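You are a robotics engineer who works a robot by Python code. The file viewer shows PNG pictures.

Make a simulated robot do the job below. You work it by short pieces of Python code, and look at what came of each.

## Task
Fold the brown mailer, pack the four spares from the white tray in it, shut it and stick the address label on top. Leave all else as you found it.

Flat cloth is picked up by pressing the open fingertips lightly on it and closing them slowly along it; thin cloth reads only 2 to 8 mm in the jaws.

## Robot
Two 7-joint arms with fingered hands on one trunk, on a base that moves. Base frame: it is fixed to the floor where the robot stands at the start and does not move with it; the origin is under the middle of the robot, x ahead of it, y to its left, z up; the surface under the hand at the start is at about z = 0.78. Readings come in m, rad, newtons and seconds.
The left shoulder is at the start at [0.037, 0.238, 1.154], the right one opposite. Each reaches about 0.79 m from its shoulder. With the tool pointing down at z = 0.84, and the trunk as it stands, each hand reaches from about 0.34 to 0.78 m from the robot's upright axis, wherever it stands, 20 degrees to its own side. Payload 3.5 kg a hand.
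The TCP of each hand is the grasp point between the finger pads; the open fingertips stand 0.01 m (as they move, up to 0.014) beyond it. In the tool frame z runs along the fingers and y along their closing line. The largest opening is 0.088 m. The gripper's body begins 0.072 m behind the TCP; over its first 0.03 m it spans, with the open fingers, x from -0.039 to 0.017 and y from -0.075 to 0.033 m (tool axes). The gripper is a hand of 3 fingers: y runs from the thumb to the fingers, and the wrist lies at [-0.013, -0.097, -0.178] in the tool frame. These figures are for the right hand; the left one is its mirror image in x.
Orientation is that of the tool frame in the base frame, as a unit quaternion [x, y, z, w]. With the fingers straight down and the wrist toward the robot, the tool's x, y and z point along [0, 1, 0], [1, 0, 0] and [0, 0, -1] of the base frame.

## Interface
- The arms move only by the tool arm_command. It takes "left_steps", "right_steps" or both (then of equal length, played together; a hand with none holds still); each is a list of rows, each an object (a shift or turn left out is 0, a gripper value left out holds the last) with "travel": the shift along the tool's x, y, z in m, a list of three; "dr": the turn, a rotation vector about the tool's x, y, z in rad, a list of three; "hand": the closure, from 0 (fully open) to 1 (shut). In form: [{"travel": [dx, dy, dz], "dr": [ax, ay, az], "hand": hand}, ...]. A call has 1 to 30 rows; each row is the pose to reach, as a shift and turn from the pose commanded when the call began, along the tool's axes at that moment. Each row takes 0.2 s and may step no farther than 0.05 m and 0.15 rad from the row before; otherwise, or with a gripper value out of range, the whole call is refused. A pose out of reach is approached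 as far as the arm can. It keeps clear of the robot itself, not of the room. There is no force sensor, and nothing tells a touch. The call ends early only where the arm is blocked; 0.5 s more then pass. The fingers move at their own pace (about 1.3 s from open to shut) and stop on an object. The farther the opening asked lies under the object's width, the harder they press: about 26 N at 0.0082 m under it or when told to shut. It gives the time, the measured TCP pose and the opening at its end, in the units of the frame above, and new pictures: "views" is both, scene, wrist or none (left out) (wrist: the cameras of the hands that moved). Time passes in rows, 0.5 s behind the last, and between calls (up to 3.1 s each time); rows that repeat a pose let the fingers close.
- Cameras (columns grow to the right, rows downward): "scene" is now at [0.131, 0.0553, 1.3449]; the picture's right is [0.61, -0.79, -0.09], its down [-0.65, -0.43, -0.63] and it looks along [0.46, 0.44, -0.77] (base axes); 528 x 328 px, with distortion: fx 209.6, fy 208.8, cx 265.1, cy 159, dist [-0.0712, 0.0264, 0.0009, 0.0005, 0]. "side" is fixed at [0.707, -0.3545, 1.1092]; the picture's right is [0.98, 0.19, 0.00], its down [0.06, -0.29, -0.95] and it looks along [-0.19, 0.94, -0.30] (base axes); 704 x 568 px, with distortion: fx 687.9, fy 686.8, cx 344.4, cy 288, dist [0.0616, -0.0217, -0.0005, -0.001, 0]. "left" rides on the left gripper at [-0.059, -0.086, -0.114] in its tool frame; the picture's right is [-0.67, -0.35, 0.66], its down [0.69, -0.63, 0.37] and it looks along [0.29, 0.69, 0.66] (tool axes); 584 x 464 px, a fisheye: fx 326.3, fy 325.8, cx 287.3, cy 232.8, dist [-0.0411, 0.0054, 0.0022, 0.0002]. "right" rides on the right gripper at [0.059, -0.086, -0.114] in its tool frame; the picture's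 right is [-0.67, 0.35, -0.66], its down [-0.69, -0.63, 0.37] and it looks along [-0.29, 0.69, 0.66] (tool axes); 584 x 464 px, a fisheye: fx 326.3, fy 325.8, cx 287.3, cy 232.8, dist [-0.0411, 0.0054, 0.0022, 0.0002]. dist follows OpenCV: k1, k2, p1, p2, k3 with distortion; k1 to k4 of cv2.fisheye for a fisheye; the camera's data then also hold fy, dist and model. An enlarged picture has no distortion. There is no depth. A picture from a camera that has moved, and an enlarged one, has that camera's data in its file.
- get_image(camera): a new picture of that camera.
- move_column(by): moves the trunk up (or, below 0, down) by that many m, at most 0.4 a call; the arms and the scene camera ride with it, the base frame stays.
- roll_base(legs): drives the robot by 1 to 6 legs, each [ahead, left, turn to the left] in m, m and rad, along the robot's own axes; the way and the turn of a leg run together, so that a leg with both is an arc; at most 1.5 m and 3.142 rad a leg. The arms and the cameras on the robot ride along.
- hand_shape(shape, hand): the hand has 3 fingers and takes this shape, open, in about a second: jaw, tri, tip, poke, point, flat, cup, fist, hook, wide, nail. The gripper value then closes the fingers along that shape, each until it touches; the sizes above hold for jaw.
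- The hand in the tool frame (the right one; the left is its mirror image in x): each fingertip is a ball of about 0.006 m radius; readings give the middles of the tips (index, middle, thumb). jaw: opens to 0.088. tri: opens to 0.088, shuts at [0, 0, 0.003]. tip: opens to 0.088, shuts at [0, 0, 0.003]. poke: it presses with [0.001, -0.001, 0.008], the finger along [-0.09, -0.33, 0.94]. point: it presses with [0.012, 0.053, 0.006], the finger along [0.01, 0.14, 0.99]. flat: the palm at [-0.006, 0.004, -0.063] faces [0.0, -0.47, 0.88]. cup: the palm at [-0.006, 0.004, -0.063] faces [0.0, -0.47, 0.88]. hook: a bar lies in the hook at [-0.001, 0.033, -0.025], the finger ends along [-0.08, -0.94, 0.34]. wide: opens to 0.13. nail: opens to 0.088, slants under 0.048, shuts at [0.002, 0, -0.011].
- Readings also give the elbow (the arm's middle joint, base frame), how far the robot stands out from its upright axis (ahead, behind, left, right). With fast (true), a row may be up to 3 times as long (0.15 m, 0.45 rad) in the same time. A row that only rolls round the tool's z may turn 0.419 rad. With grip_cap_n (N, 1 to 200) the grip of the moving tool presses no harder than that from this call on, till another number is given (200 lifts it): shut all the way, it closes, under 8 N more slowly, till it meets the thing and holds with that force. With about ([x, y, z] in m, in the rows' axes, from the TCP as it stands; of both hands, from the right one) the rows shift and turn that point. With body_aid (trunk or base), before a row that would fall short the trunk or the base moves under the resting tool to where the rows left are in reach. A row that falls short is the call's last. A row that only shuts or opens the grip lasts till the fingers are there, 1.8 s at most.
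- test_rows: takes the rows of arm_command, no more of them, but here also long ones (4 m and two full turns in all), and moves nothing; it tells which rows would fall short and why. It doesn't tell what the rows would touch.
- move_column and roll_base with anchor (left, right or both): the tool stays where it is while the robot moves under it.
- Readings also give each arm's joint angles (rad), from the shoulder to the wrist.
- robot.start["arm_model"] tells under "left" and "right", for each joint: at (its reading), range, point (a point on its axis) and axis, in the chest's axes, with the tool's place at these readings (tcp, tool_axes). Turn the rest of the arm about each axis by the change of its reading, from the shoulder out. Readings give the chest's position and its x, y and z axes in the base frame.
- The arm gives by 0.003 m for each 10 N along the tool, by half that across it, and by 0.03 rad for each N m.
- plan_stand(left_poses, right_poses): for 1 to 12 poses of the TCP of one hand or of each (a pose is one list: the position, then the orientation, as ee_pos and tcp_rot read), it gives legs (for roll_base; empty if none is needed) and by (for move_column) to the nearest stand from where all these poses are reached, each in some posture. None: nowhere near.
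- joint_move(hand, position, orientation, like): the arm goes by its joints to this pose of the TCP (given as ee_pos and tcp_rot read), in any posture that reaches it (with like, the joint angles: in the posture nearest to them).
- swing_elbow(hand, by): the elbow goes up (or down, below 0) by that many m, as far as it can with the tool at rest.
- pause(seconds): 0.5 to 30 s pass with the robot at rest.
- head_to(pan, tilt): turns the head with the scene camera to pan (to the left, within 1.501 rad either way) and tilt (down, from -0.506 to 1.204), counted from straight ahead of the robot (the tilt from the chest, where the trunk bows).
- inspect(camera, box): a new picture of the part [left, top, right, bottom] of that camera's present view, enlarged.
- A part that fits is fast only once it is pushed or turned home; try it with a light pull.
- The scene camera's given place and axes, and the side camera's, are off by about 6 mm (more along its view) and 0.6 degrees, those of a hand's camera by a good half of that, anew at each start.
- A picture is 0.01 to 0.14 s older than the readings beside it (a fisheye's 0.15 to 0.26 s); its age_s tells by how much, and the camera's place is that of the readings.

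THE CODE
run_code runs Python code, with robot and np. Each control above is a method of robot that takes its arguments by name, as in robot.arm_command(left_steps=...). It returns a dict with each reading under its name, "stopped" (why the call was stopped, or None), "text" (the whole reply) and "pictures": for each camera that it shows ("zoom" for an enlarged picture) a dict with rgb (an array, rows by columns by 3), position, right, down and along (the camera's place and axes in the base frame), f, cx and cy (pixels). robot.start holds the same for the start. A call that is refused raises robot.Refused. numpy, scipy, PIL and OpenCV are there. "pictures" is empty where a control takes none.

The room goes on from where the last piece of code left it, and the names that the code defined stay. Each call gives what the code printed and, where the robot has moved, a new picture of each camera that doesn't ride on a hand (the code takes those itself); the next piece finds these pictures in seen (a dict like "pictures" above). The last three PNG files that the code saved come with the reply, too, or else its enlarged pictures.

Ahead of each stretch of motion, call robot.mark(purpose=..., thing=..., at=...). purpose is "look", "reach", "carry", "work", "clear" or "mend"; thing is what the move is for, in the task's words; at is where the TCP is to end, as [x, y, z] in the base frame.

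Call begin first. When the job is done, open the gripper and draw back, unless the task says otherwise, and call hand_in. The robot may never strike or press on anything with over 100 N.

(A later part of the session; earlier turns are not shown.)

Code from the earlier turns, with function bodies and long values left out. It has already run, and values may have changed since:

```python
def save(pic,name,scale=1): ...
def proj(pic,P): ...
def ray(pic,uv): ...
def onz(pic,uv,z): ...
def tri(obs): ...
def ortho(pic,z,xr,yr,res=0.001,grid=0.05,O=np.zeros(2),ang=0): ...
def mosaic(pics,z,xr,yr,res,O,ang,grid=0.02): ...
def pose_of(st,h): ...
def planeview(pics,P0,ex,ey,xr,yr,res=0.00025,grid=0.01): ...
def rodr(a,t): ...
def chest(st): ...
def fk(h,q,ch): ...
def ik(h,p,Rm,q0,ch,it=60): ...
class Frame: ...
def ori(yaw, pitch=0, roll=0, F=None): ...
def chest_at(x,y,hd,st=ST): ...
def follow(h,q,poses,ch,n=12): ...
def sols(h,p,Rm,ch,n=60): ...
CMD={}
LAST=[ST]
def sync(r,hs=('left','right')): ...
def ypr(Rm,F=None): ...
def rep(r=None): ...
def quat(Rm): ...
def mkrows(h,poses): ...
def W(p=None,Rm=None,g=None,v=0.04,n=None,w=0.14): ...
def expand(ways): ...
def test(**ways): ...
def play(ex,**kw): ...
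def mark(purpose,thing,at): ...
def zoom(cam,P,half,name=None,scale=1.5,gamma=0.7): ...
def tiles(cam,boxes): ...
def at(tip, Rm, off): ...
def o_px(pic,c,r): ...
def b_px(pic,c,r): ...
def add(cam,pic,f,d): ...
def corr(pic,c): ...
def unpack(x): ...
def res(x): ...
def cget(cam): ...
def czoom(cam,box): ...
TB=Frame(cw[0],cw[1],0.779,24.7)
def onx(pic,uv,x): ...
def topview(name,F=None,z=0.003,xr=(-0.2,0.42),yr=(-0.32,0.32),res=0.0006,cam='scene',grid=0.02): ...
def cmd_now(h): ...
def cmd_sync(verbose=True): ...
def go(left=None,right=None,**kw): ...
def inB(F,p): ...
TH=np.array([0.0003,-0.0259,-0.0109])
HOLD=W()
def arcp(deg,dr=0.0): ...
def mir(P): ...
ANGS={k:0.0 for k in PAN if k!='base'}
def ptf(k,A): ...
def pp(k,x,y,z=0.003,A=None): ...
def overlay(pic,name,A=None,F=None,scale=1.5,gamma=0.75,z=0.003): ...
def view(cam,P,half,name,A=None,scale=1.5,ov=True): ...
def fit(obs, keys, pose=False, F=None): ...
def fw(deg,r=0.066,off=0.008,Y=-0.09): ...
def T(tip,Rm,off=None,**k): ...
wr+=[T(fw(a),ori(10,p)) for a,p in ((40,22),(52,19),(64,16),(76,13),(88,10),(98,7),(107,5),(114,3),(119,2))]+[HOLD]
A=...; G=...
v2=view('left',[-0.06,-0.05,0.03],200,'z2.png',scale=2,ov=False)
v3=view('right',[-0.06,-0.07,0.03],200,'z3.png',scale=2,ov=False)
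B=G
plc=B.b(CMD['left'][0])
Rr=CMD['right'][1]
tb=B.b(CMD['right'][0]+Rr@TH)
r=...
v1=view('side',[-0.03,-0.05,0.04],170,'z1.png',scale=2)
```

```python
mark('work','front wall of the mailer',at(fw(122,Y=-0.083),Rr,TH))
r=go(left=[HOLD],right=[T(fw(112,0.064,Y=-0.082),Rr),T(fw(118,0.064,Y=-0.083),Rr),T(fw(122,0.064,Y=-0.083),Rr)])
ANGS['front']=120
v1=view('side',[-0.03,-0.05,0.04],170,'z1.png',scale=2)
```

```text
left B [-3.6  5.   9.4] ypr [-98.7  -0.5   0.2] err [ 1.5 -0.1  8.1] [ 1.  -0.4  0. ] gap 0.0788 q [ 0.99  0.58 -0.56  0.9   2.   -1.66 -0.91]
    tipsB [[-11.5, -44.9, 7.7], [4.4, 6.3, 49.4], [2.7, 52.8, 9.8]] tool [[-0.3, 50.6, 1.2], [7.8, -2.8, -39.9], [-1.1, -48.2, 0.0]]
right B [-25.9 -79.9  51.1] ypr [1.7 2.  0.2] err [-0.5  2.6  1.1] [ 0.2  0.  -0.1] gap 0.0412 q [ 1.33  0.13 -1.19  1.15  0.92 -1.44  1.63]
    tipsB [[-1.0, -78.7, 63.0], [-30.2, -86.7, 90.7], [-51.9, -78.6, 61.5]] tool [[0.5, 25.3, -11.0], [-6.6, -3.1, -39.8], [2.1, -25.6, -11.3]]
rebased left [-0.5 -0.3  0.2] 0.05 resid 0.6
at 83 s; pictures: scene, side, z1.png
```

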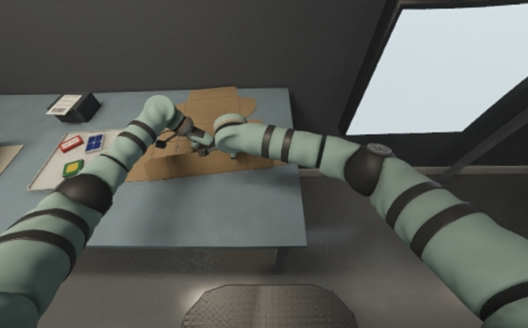

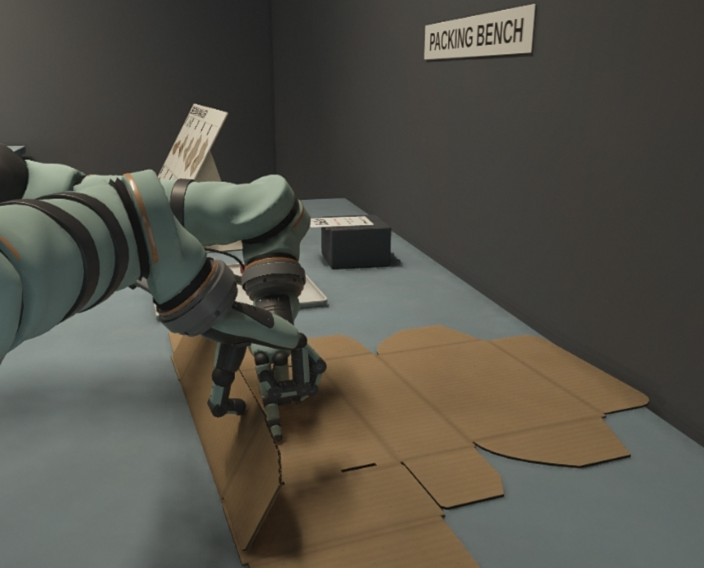

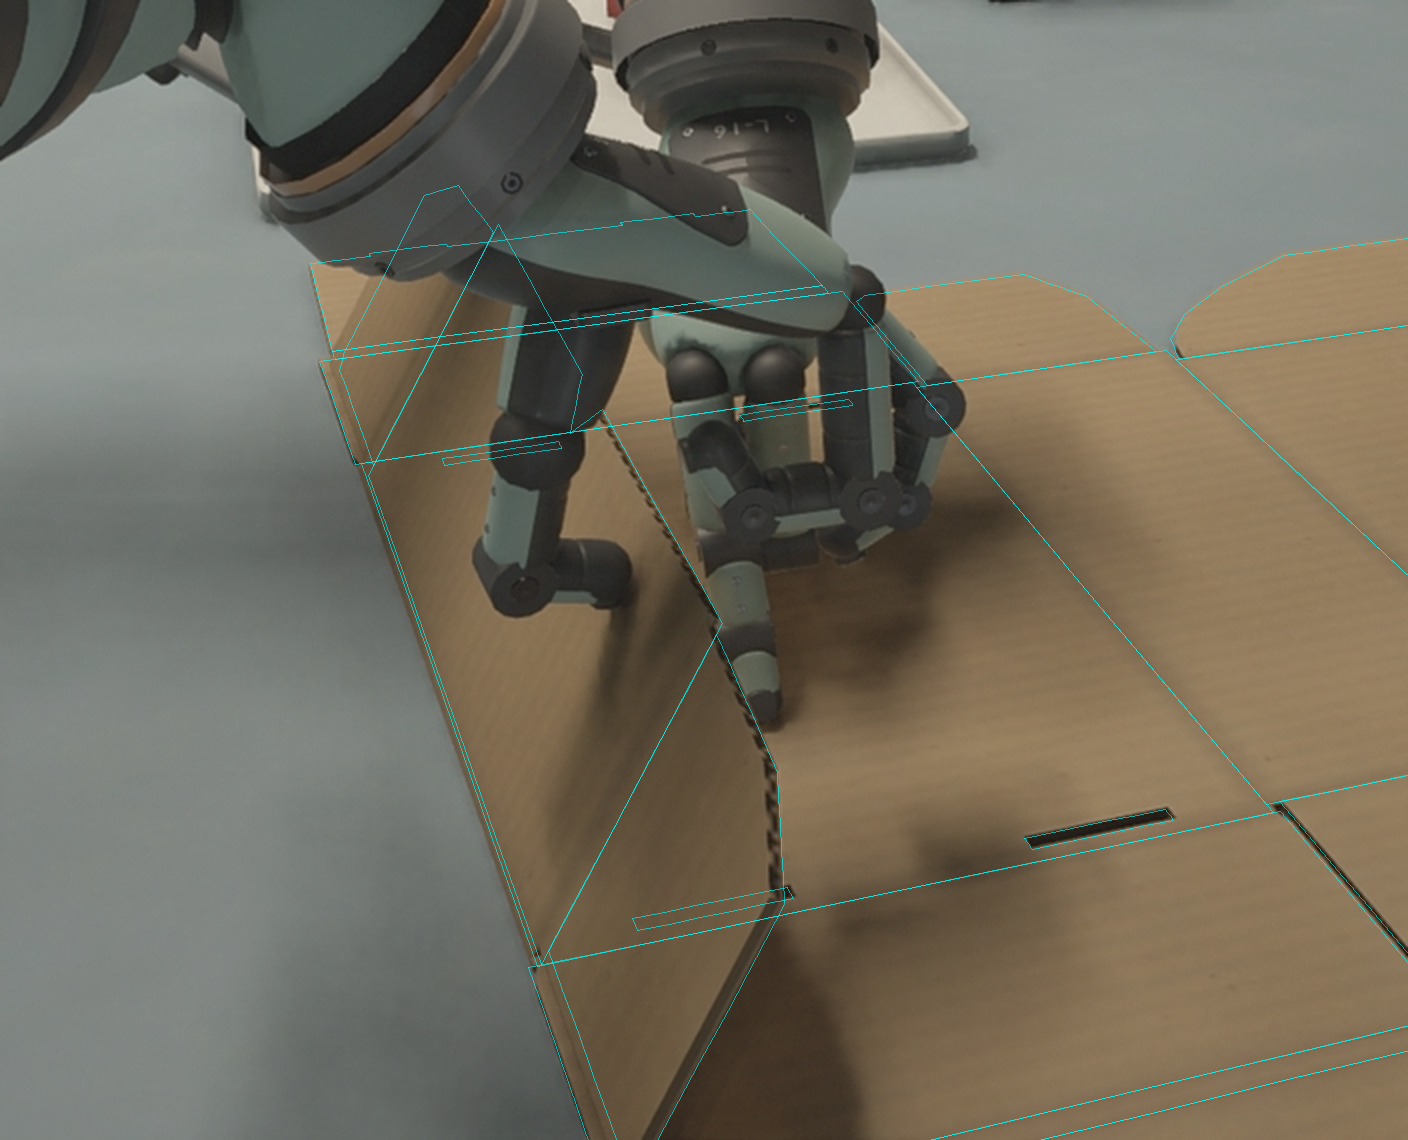

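```python
mark('clear','front wall of the mailer',at(fw(76,0.071,Y=-0.09),ori(5,13),TH))
r=go(left=[HOLD],right=[T(fw(108,0.066,Y=-0.084),ori(2,5)),T(fw(92,0.069,Y=-0.086),ori(3,9)),T(fw(76,0.071,Y=-0.09),ori(5,13))])
ANGS['front']=90
v1=view('side',[-0.05,-0.05,0.04],170,'z1.png',scale=2)
```

```text
left B [-3.8  4.8  9.6] ypr [-98.6  -0.5   0.2] err [ 1.8 -0.   8.1] [ 1.  -0.4  0.2] gap 0.0791 q [ 0.99  0.58 -0.56  0.91  2.   -1.66 -0.9 ]
    tipsB [[-11.7, -45.1, 7.9], [4.1, 6.1, 49.6], [2.3, 52.6, 10.0]] tool [[-0.3, 50.6, 1.2], [7.8, -2.8, -39.9], [-1.1, -48.2, 0.0]]
right B [-76.6 -86.1  64.8] ypr [ 4.7 12.9  0.1] err [-0.4  1.8  1.1] [ 0.1  0.1 -0.3] gap 0.0406 q [ 1.23  0.26 -1.27  1.57  0.72 -1.61  1.88]
    tipsB [[-54.5, -83.8, 81.2], [-87.9, -93.7, 102.9], [-104.1, -85.7, 70.3]] tool [[0.5, 25.3, -11.0], [-6.6, -3.1, -39.8], [2.6, -25.5, -11.5]]
at 86 s; pictures: scene, side, z1.png
```

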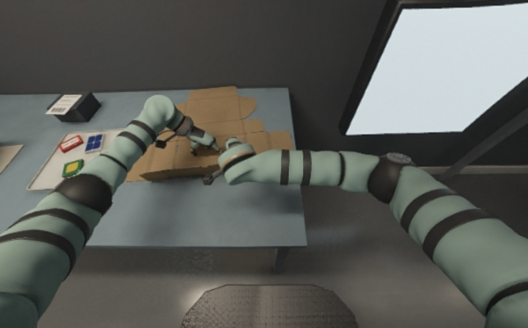

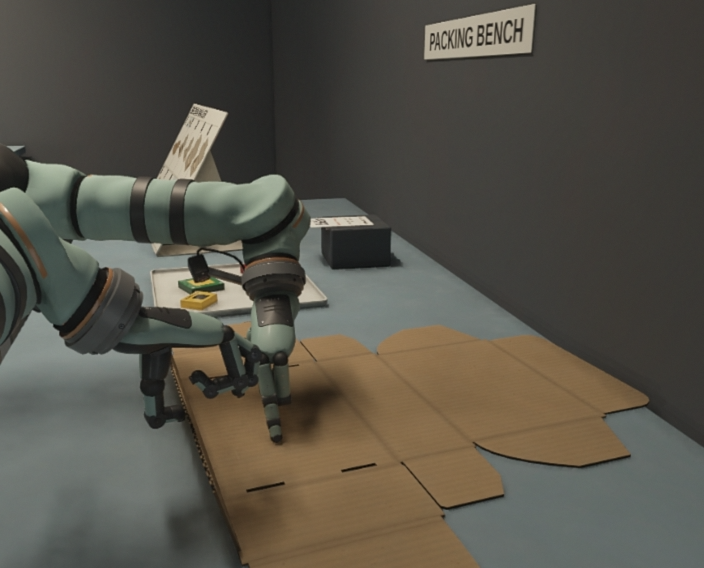

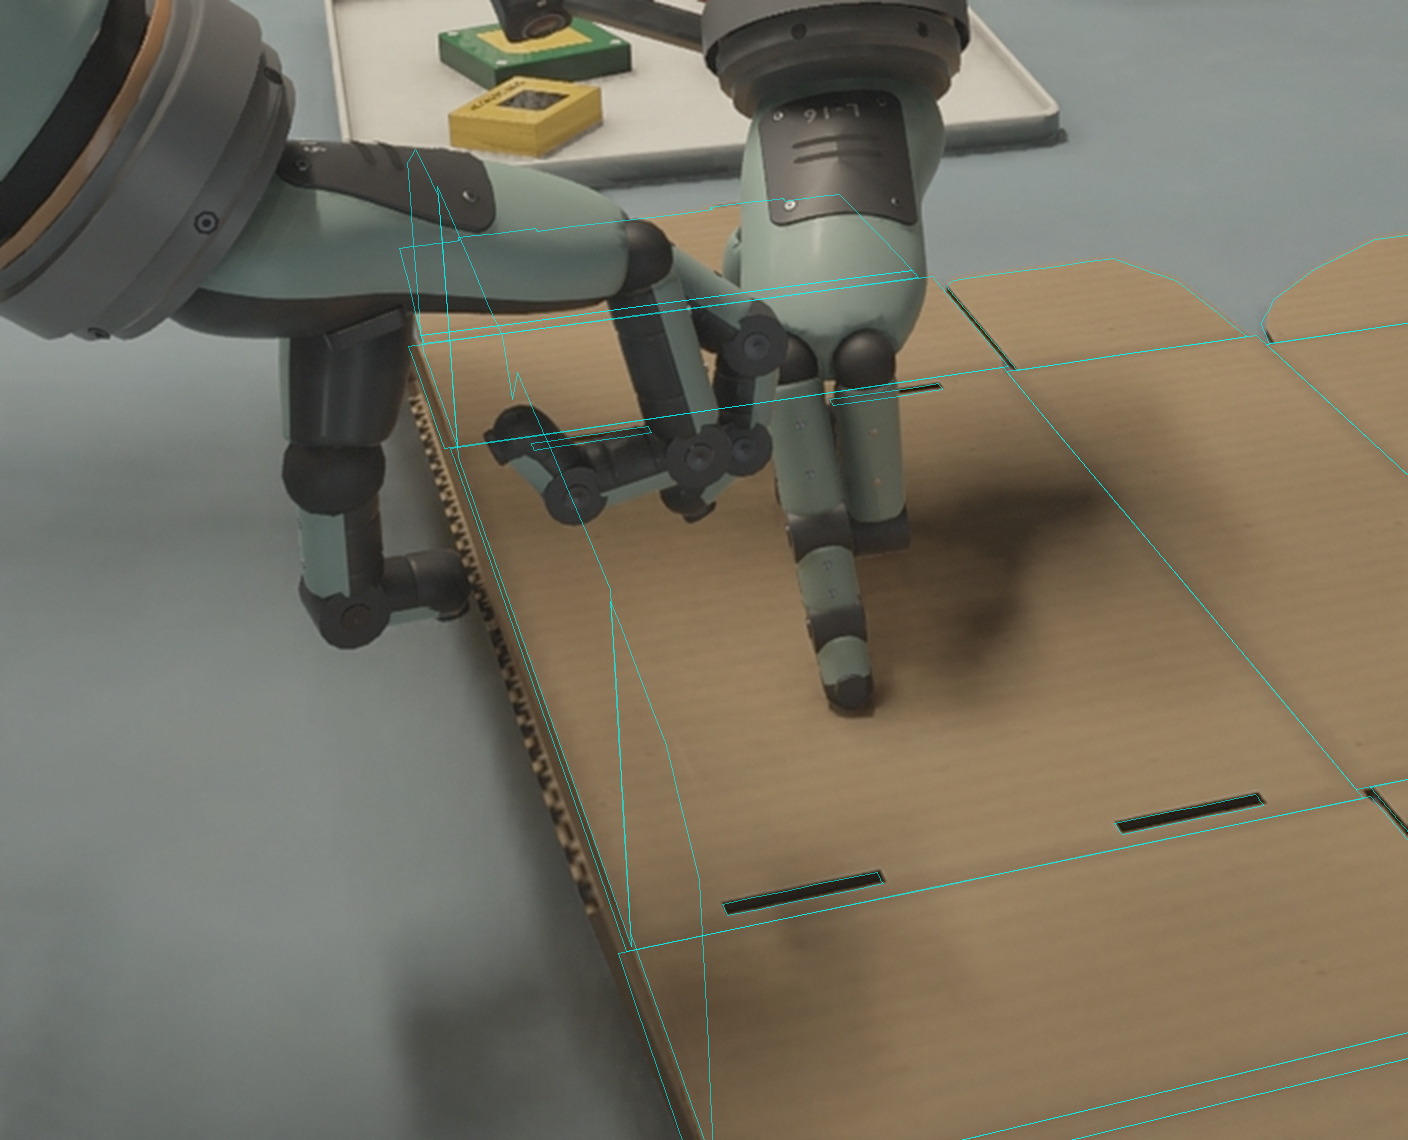

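```python
mark('clear','front wall of the mailer',at(fw(48,0.071,Y=-0.095),ori(8,22),TH))
r=go(left=[HOLD],right=[T(fw(62,0.071,Y=-0.093),ori(7,18)),T(fw(48,0.071,Y=-0.095),ori(8,22))])
ANGS['front']=60
v1=view('side',[-0.08,-0.05,0.04],170,'z1.png',scale=2)
```

```text
left B [-3.8  4.8  9.5] ypr [-98.5  -0.5   0.2] err [ 1.8 -0.   8. ] [ 1.  -0.4  0.3] gap 0.079 q [ 0.99  0.58 -0.56  0.91  2.   -1.66 -0.9 ]
    tipsB [[-11.6, -45.2, 7.8], [4.1, 6.1, 49.5], [2.2, 52.7, 9.9]] tool [[-0.3, 50.6, 1.2], [7.8, -2.8, -39.9], [-1.1, -48.2, 0.0]]
right B [-106.9  -92.7   48.2] ypr [ 8.  22.  -0.2] err [-2.5 -1.3 -0.3] [-0.2 -0.  -0. ] gap 0.0401 q [ 1.14  0.32 -1.38  1.72  0.46 -1.61  2.  ]
    tipsB [[-87.8, -89.5, 67.9], [-123.6, -101.6, 84.0], [-135.7, -95.1, 49.8]] tool [[0.5, 25.3, -11.0], [-6.6, -3.1, -39.8], [1.6, -26.2, -12.3]]
at 88 s; pictures: scene, side, z1.png
```

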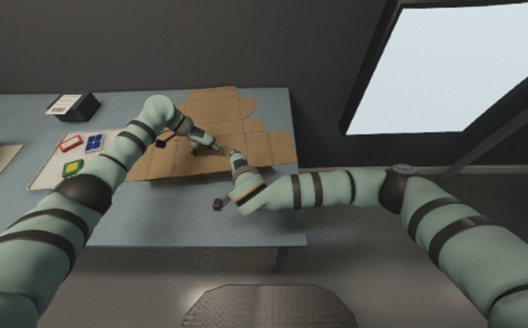

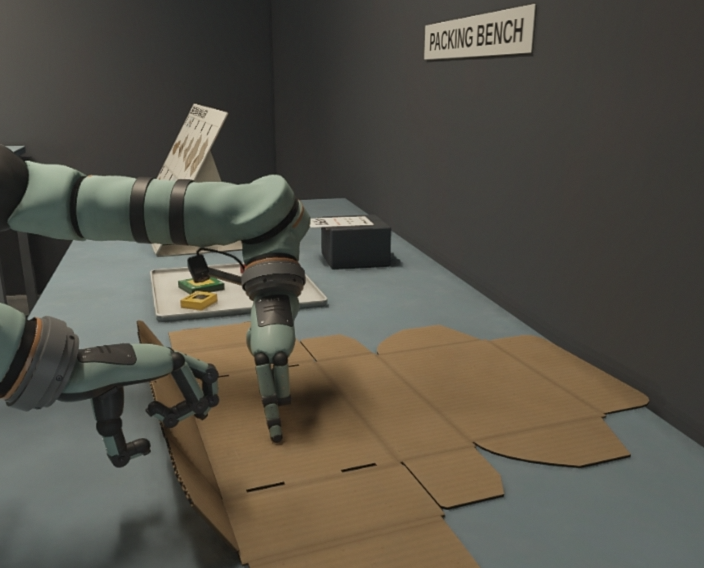

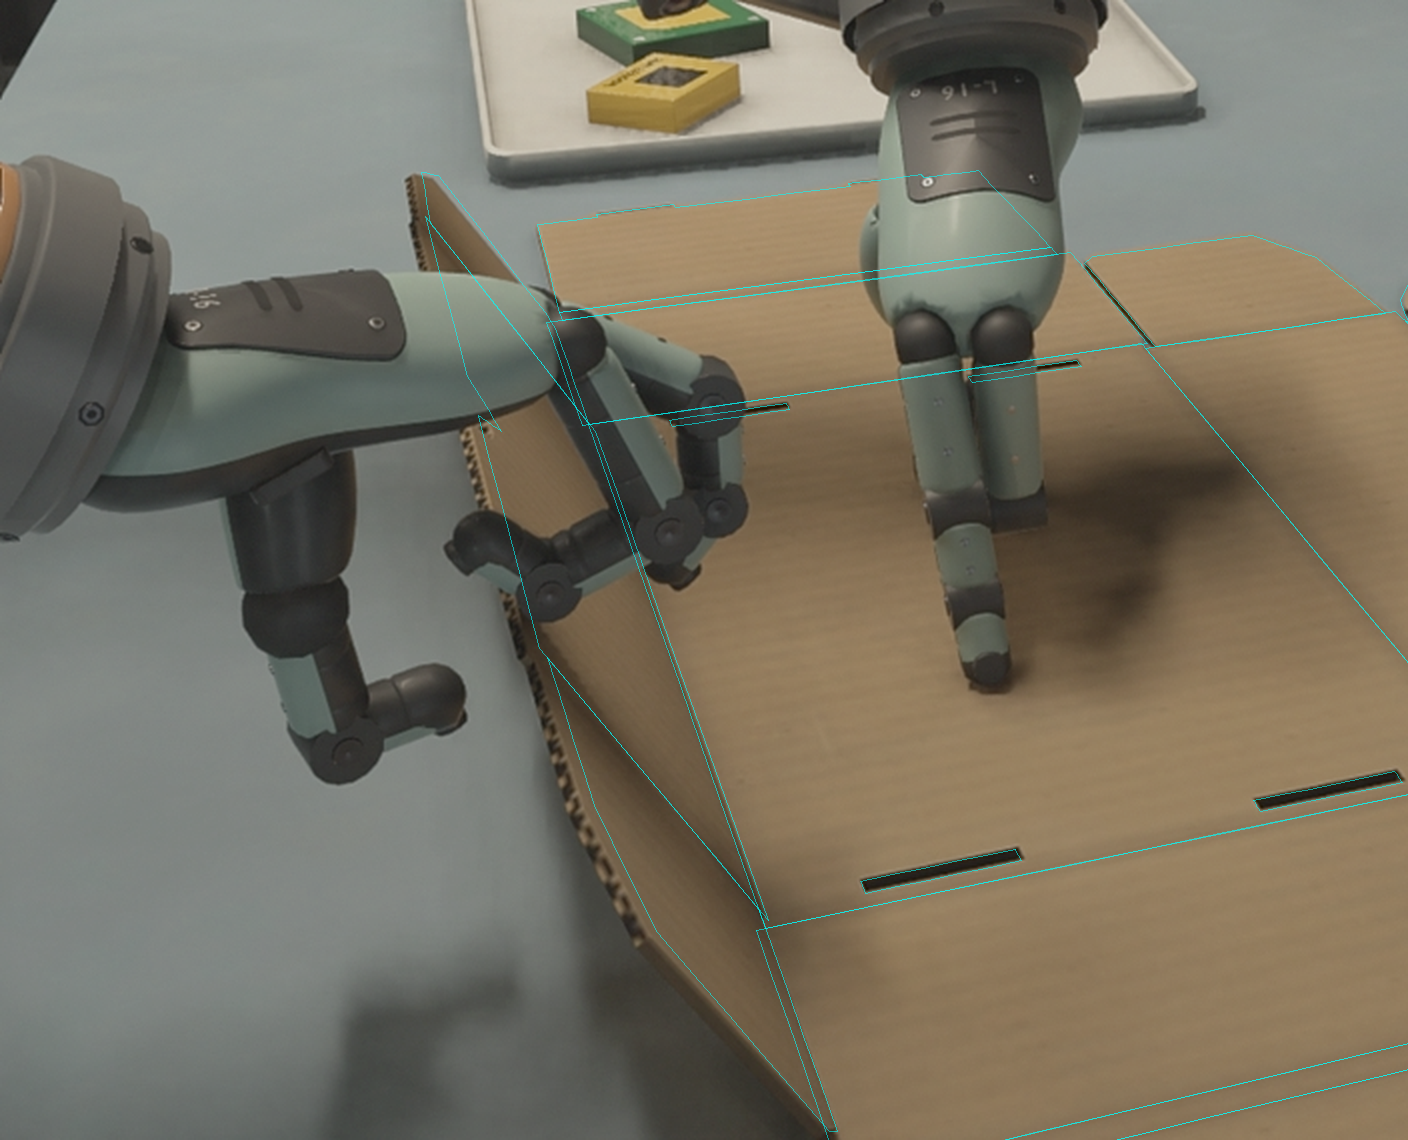

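```python
A,G=fit([(v1,(641,940),'feR',-.139,-.1942,.0015),(v1,(411,178),'feL',-.139,.1942,.0015)],['front'])
v2=view('left',[-0.115,-0.09,0.065],70,'z2.png',scale=1.5,ov=False)
v3=view('right',[-0.115,-0.09,0.065],90,'z3.png',scale=1.5,ov=False)
v1=view('side',[-0.115,-0.09,0.065],60,'z1.png',scale=1.5,ov=False)
```

```text
fit {'front': np.float64(57.9)} pose [] res [-1.1  3.4  8.4  2.7]
at 91 s; pictures: z2.png, z3.png, z1.png
```

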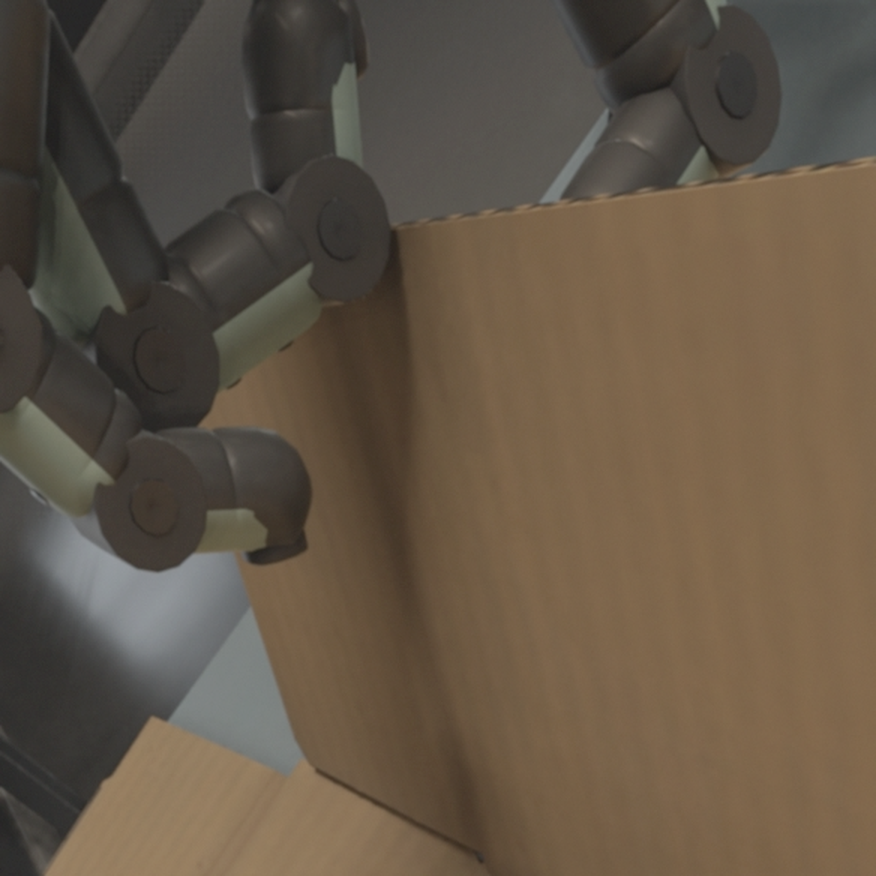

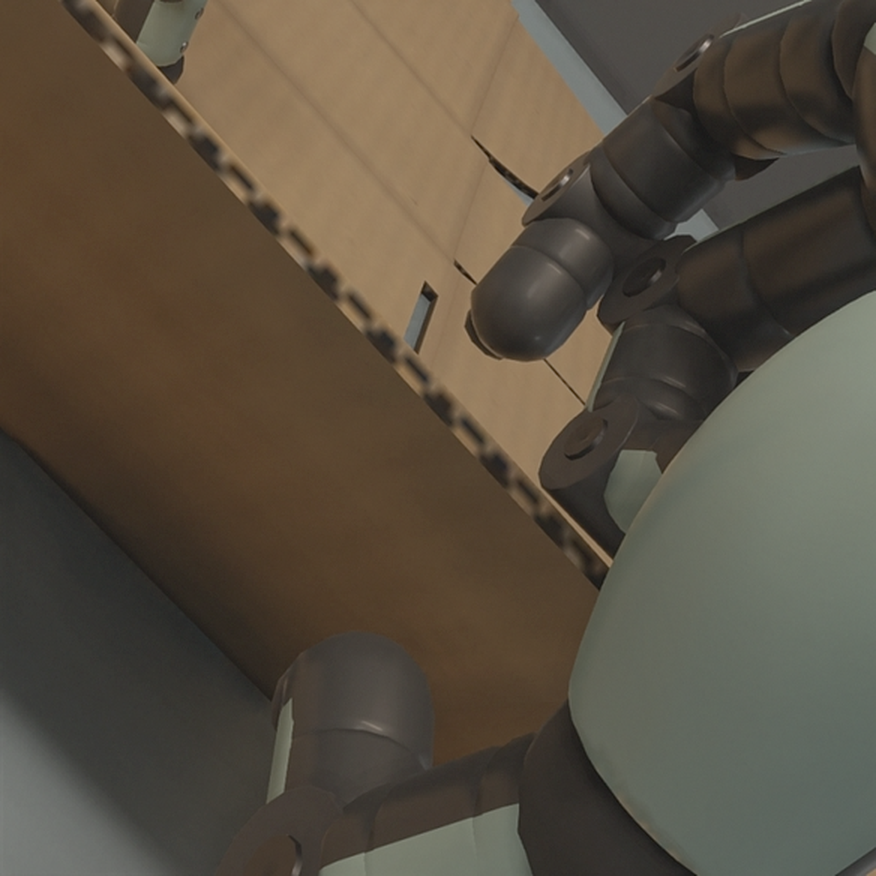

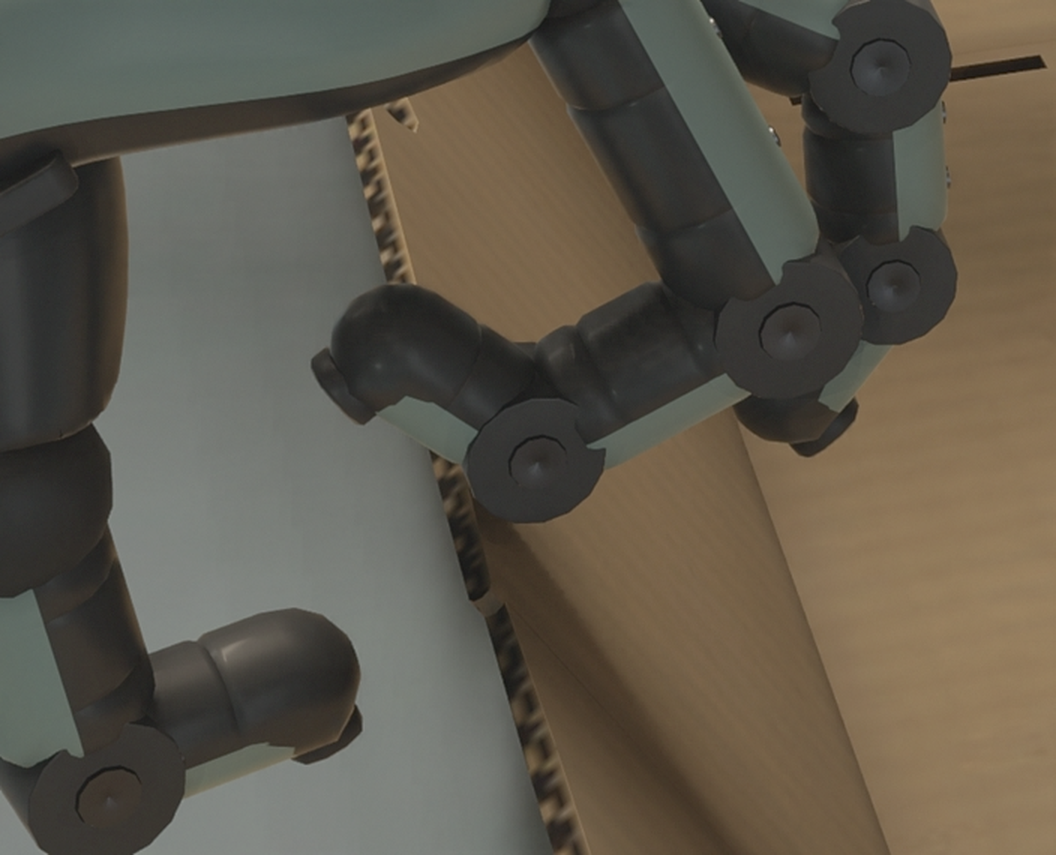

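```python
prc=B.b(CMD['right'][0])
mark('clear','front wall of the mailer',prc+[-0.004,-0.005,0.03])
r=go(left=[HOLD],right=[W(prc+[0,0,0.014]),W(prc+[-0.004,-0.005,0.03])])
ANGS['front']=70
v1=view('side',[-0.08,-0.05,0.04],170,'z1.png',scale=2)
```

```text
left B [-4.   4.7  9.6] ypr [-98.5  -0.5   0.2] err [ 1.6 -0.1  8.1] [ 1.  -0.4  0.3] gap 0.079 q [ 0.99  0.58 -0.56  0.91  2.   -1.66 -0.9 ]
    tipsB [[-11.8, -45.3, 7.9], [3.9, 6.0, 49.6], [2.1, 51.9, 8.5]] tool [[-0.3, 50.6, 1.2], [7.8, -2.8, -39.9], [-1.0, -47.6, 1.5]]
right B [-110.5  -98.4   78.3] ypr [ 8.  22.  -0.1] err [-2.1 -2.  -0.2] [-0.1  0.  -0. ] gap 0.0401 q [ 1.15  0.35 -1.32  1.8   0.53 -1.7   1.97]
    tipsB [[-91.4, -95.1, 98.0], [-127.2, -107.3, 114.1], [-139.3, -100.8, 79.9]] tool [[0.5, 25.3, -11.0], [-6.6, -3.1, -39.8], [1.6, -26.2, -12.3]]
at 93 s; pictures: scene, side, z1.png
```

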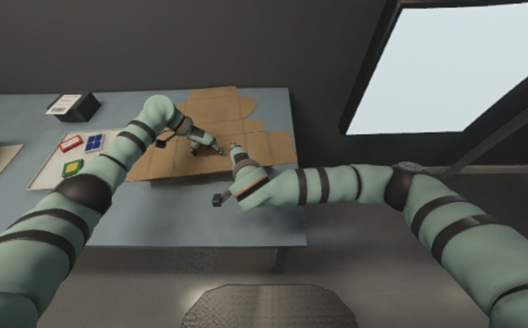

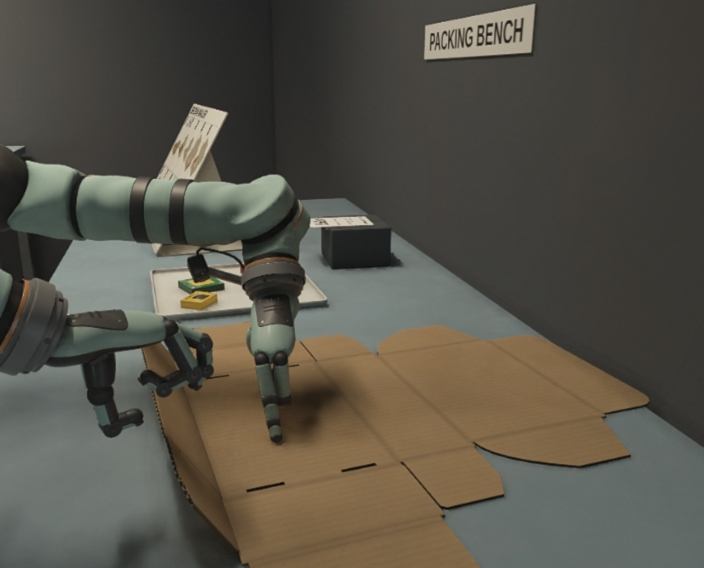

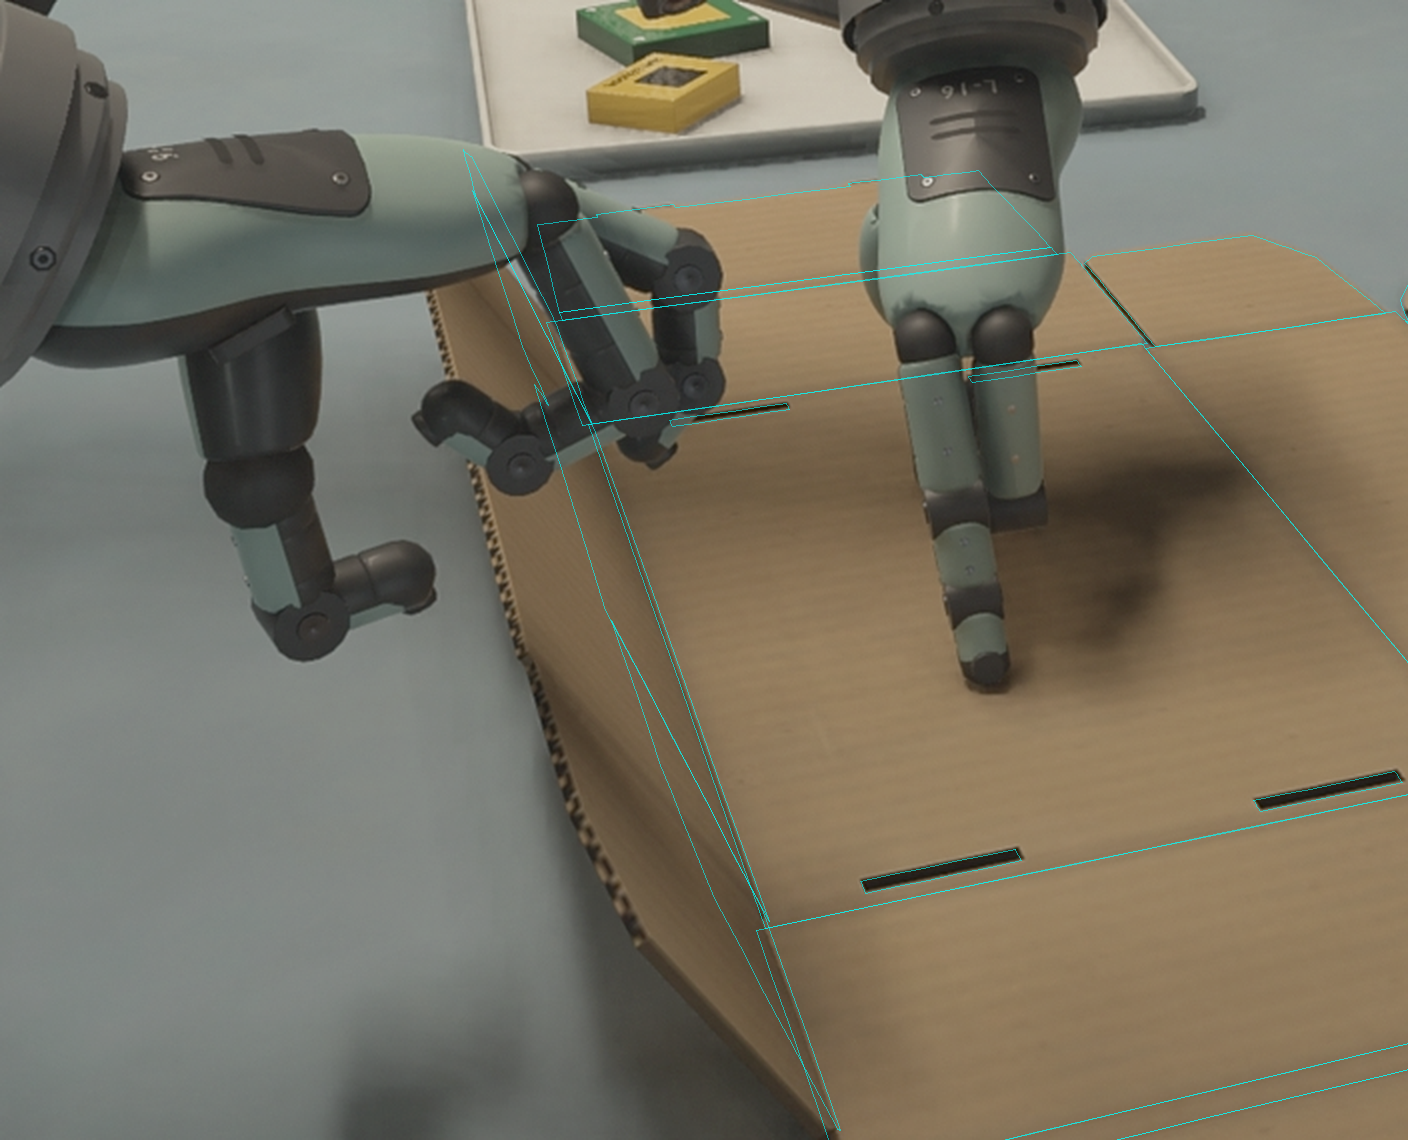

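```python
ANGS['front']=58
mark('mend','brown mailer: step back in front of it',B.b(CMD['left'][0]))
r=robot.roll_base(legs=[[0.0,0.15,0.005]],anchor='both'); LAST[0]=r; cmd_sync(); rep(r); print(r['robot x, y, heading'],TB.b(r['robot x, y, heading'][:2]+[0]),TB.b(B.o))
v1=view('side',[0.0,-0.05,0.02],250,'z1.png',scale=2)
```

```text
rebased left [2.  0.6 8. ] 1.08 resid 3.7
rebased right [-1.4  0.3 -0.1] 0.25 resid 1.2
left B [-3.9  4.9  9.5] ypr [-98.4  -0.5   0.2] err [-0.3 -0.6 -0. ] [-0.  -0.   0.1] gap 0.0791 q [ 1.11  0.32 -0.66  0.84  1.82 -1.49 -0.76]
    tipsB [[-11.6, -45.1, 7.8], [4.0, 6.2, 49.5], [2.3, 51.7, 9.8]] tool [[-0.3, 50.6, 1.2], [7.8, -2.8, -39.9], [-0.7, -47.2, 0.1]]
right B [-110.   -95.8   77.4] ypr [ 8.2 21.9 -0. ] err [-0.2  0.2 -1. ] [ 0.  -0.  -0.1] gap 0.0401 q [ 1.06  0.86 -1.34  2.14  0.44 -1.47  1.94]
    tipsB [[-90.9, -92.6, 97.0], [-126.6, -104.9, 113.2], [-138.8, -98.4, 79.0]] tool [[0.5, 25.3, -11.0], [-6.6, -3.1, -39.8], [1.6, -26.2, -12.3]]
[0.0114, -0.029, 0.43] [-0.27710877  0.25266002 -0.779     ] [0.30238317 0.28856526 0.        ]
at 98 s; pictures: scene, side, z1.png
```

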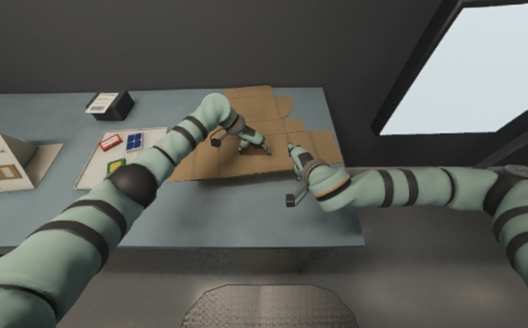

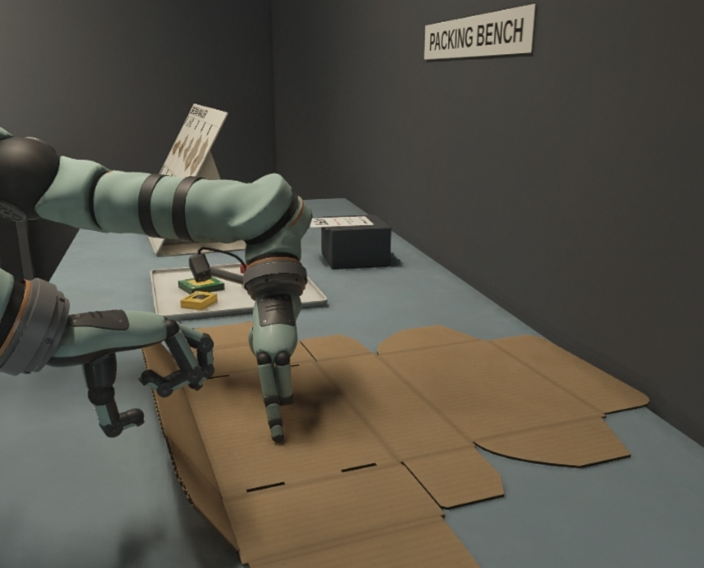

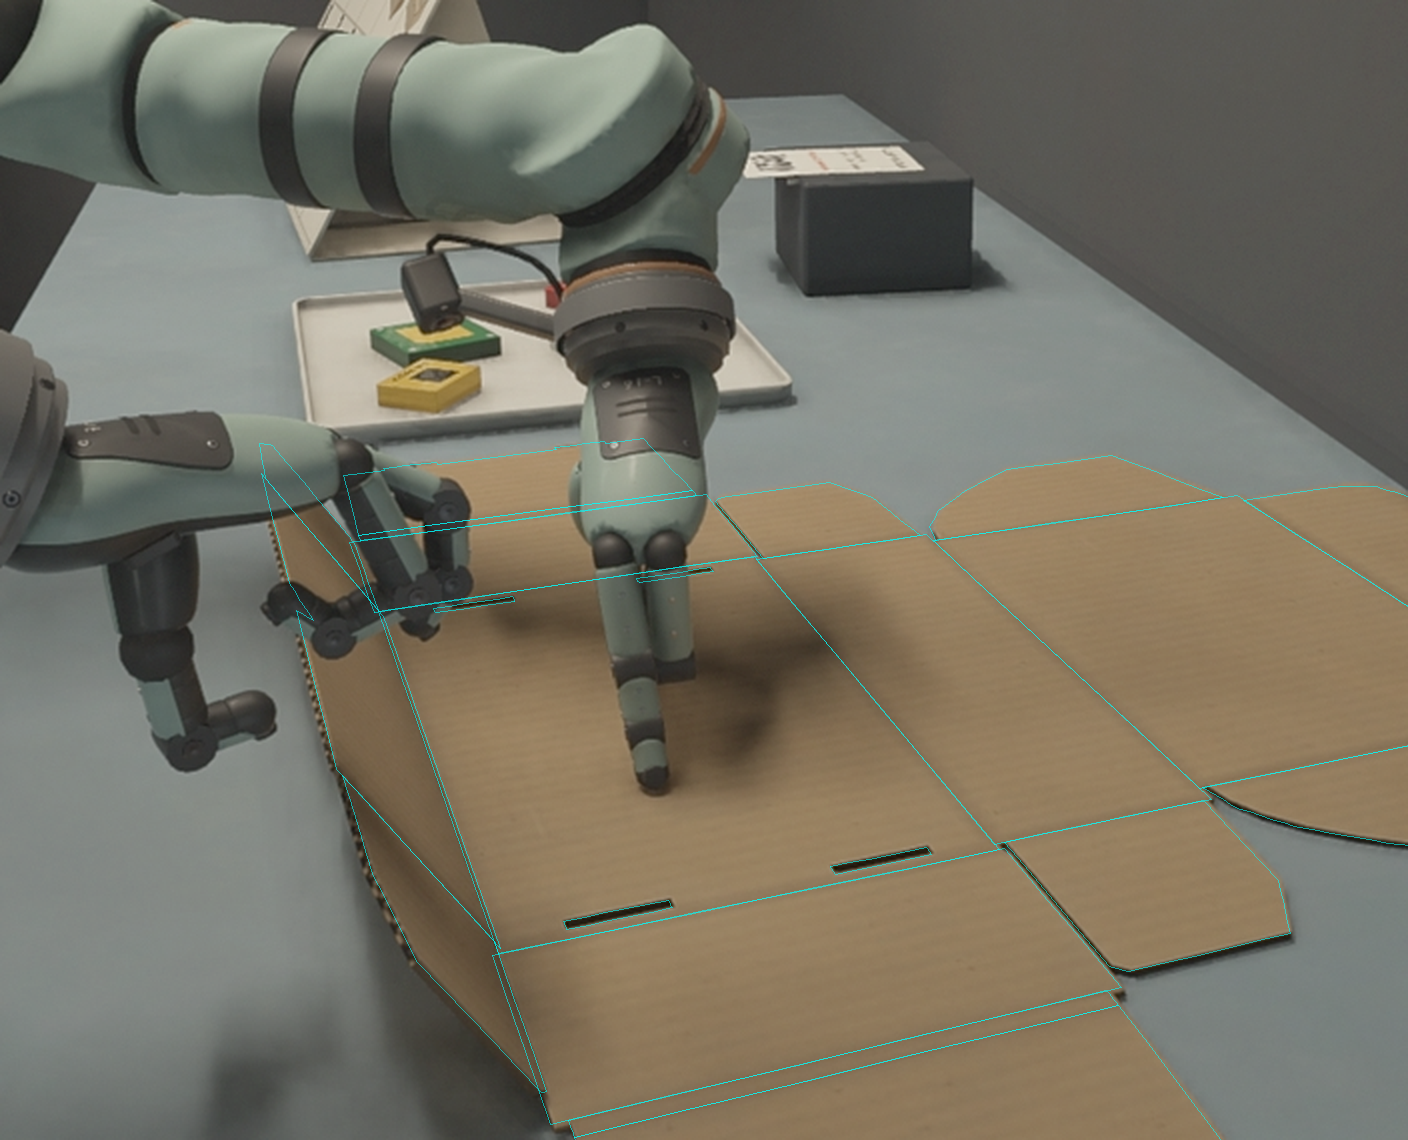

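```python
Bo=B; pl=Bo.b(CMD['left'][0])-[0,0,0.007]; Rlo=CMD['left'][1]; pr=Bo.b(CMD['right'][0])
c=TB.w([0.18,0.245,0]); Bt=Frame(*c,24.7)
def mid(s): 
    return Frame(*(Bo.o+(Bt.o-Bo.o)*s),Bo.deg+(Bt.deg-Bo.deg)*s)
def inF(F,p,Rm=None,**k):
    w=W(p,Rm,**k); w['p']=F.w(p); return w
F1=mid(0.4)
mark('carry','brown mailer: draw it nearer',B.b(Bt.w(pl)))
r=go(left=[W(pl,n=2),inF(F1,pl,F1.R@Bo.R.T@Rlo,v=0.013)],right=[HOLD,inF(F1,pr,ori(16,20,F=F1))])
B=F1
v1=view('side',[0.0,-0.05,0.02],250,'z1.png',scale=2)
```

```text
left B [-52.8  -8.4   8.7] ypr [-101.3   -0.9    0.2] err [ 1.2 -2.5  6.2] [ 0.4 -0.  -0.1] gap 0.0797 q [ 1.    0.37 -0.71  1.14  1.78 -1.49 -0.6 ]
    tipsB [[-63.1, -58.0, 6.7], [-44.9, -7.8, 48.7], [-43.4, 39.9, 8.6]] tool [[-0.3, 50.6, 1.2], [7.8, -2.8, -39.9], [-0.2, -49.2, 0.9]]
right B [-166.  -102.8   77.8] ypr [13.2 20.4  0.2] err [-1.1 -0.5 -0.6] [ 0.2 -0.4 -0. ] gap 0.0401 q [ 1.    0.96 -1.37  2.33  0.4  -1.48  1.92]
    tipsB [[-146.7, -97.9, 96.9], [-180.8, -113.2, 114.0], [-194.4, -107.9, 80.2]] tool [[0.5, 25.3, -11.0], [-6.6, -3.1, -39.8], [1.6, -26.2, -12.3]]
rebased left [-0.6  0.6  0. ] 0.05 resid 0.9
at 101 s; pictures: scene, side, z1.png
```

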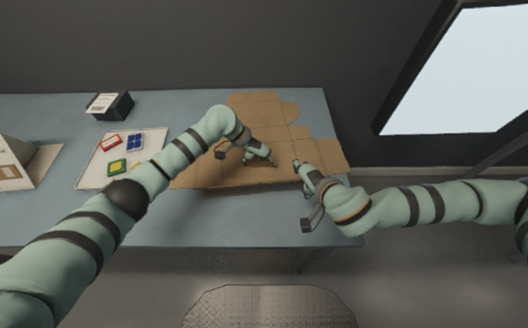

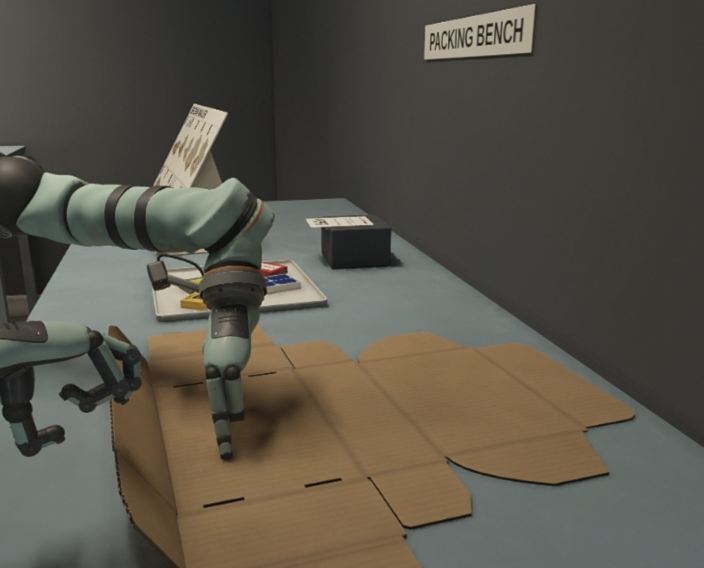

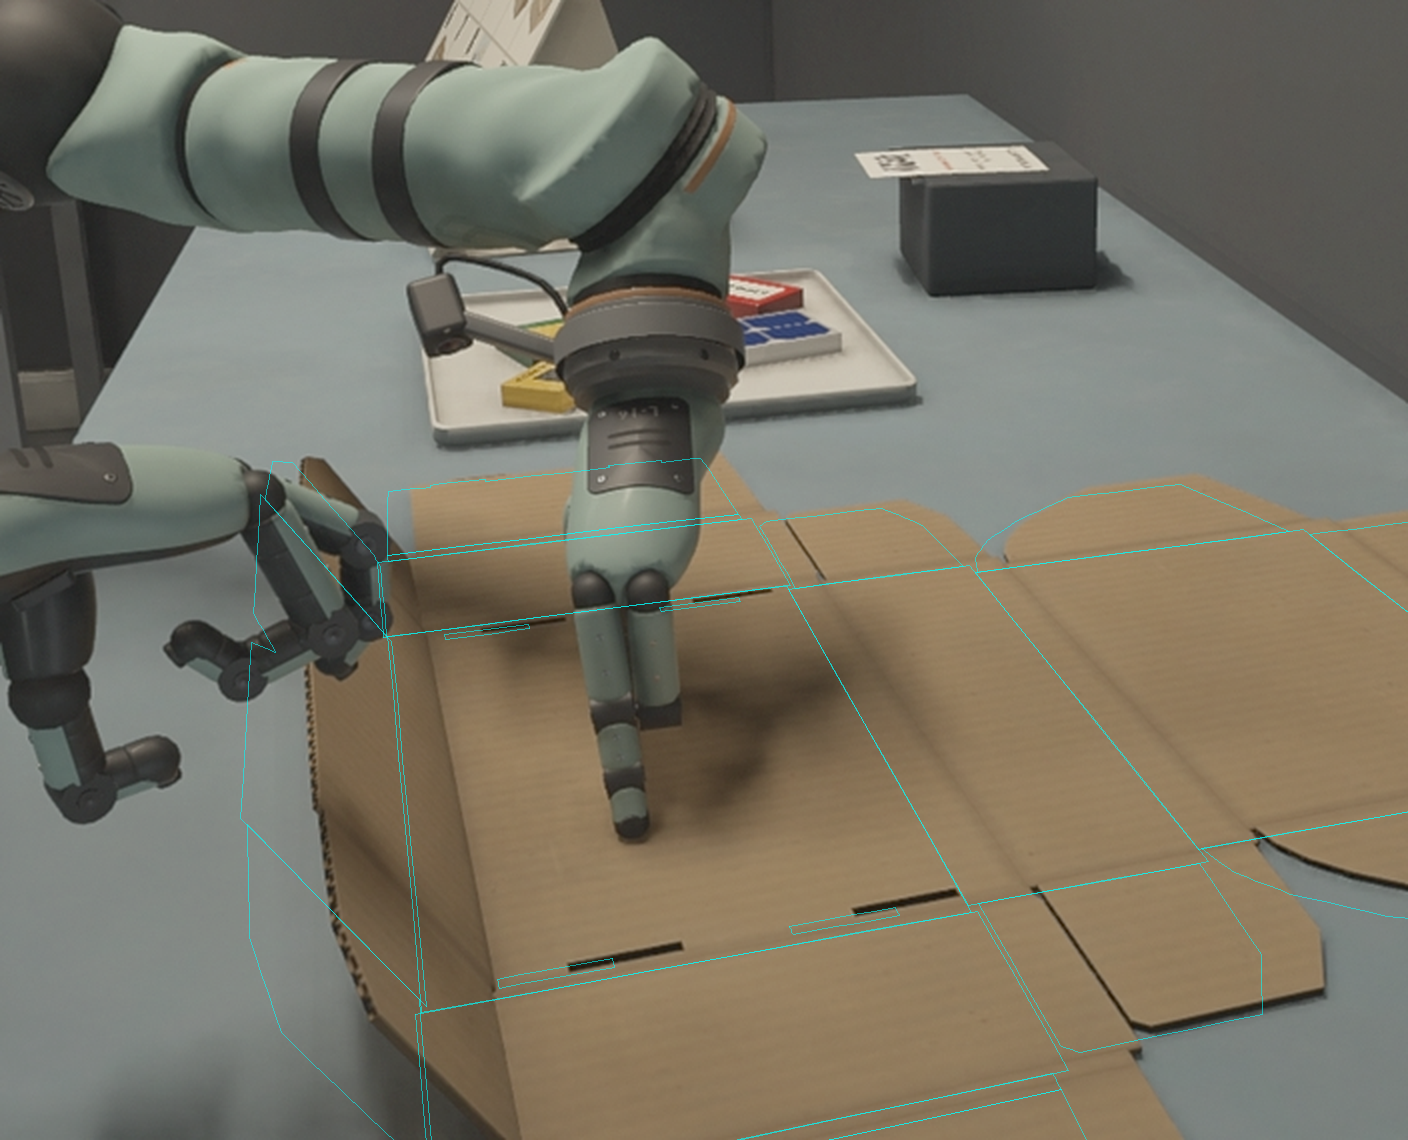

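```python
A,G=fit([(v1,(567,965),'base',-.0578,-.1142,.003),(v1,(955,889),'base',.0578,-.1142,.003),(v1,(771,589),'base',.0578,.1186,.003),(v1,(1324,986),'beR',.139,-.1942,.003),(v1,(1200,475),'dL',.2803,.1804,.003)],[],pose=True)
B=G; print(TB.b(B.o),B.deg); rep()
```

```text
fit {} pose [17.2  2.5  1.3] res [ 0.7 -0.6 -0.3  0.1  0.2 -0.  -0.2  0.9 -0.6 -0.1]
[0.27040393 0.27482998 0.        ] 30.038549683590706
left B [-19.5   1.    8.7] ypr [-99.9  -0.9   0.2] err [ 1.9 -3.1  6.2] [ 0.3 -0.  -0.1] gap 0.0797 q [ 1.    0.37 -0.71  1.14  1.78 -1.49 -0.6 ]
    tipsB [[-28.5, -48.8, 6.7], [-11.5, 1.8, 48.7], [-11.2, 49.5, 8.6]] tool [[-0.3, 50.6, 1.2], [7.8, -2.8, -39.9], [-0.2, -49.2, 0.9]]
right B [-130.2  -96.3   77.8] ypr [14.7 20.4  0.2] err [-1.1 -0.6 -0.6] [ 0.3 -0.4 -0. ] gap 0.0401 q [ 1.    0.96 -1.37  2.33  0.4  -1.48  1.92]
    tipsB [[-111.1, -90.8, 96.9], [-144.8, -107.0, 114.0], [-158.5, -102.0, 80.2]] tool [[0.5, 25.3, -11.0], [-6.6, -3.1, -39.8], [1.6, -26.2, -12.3]]
at 101 s; pictures: none, as the robot has not moved
```

```python
B=Bt
mark('carry','brown mailer: draw it nearer',[-0.064,-0.008,0.002])
wl=[W([-0.064,-0.008,0.002],ori(-90,-0.3),v=0.016)]; wr=[W([-0.125,-0.115,0.085],ori(28,18))]
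t=test(left=wl,right=wr)
if 'every row' in t['text']:
    r=go(left=wl,right=wr)
    v1=view('side',[0.0,-0.05,0.02],250,'z1.png',scale=2)
    v2=view('scene',[0.05,0,0.02],130,'z2.png',scale=2.4)
```

```text
TEST rows 9 right hand would fall short: row 6, 7, 8, 9 (row 6: joint 4 at its end (1 is at the shoulder); short by 0.007 m and 0.017 rad; the last pose is in reach with the trunk moved by 0.05 m; with body_aid the robot looks for a place from which the rows are in reach)
left fingertips at the last pose, as now bent (base frame): [[0.397, 0.075, 0.78], [0.381, 0.126, 0.821], [0.354, 0.166, 0.78]]
right fingertips at the last pose, as now bent (base frame): [[0.376, 0.016, 0.882], [0.36, -0.018, 0.901], [0.346, -0.024, 0.867]]
at 101 s; pictures: scene, side
```

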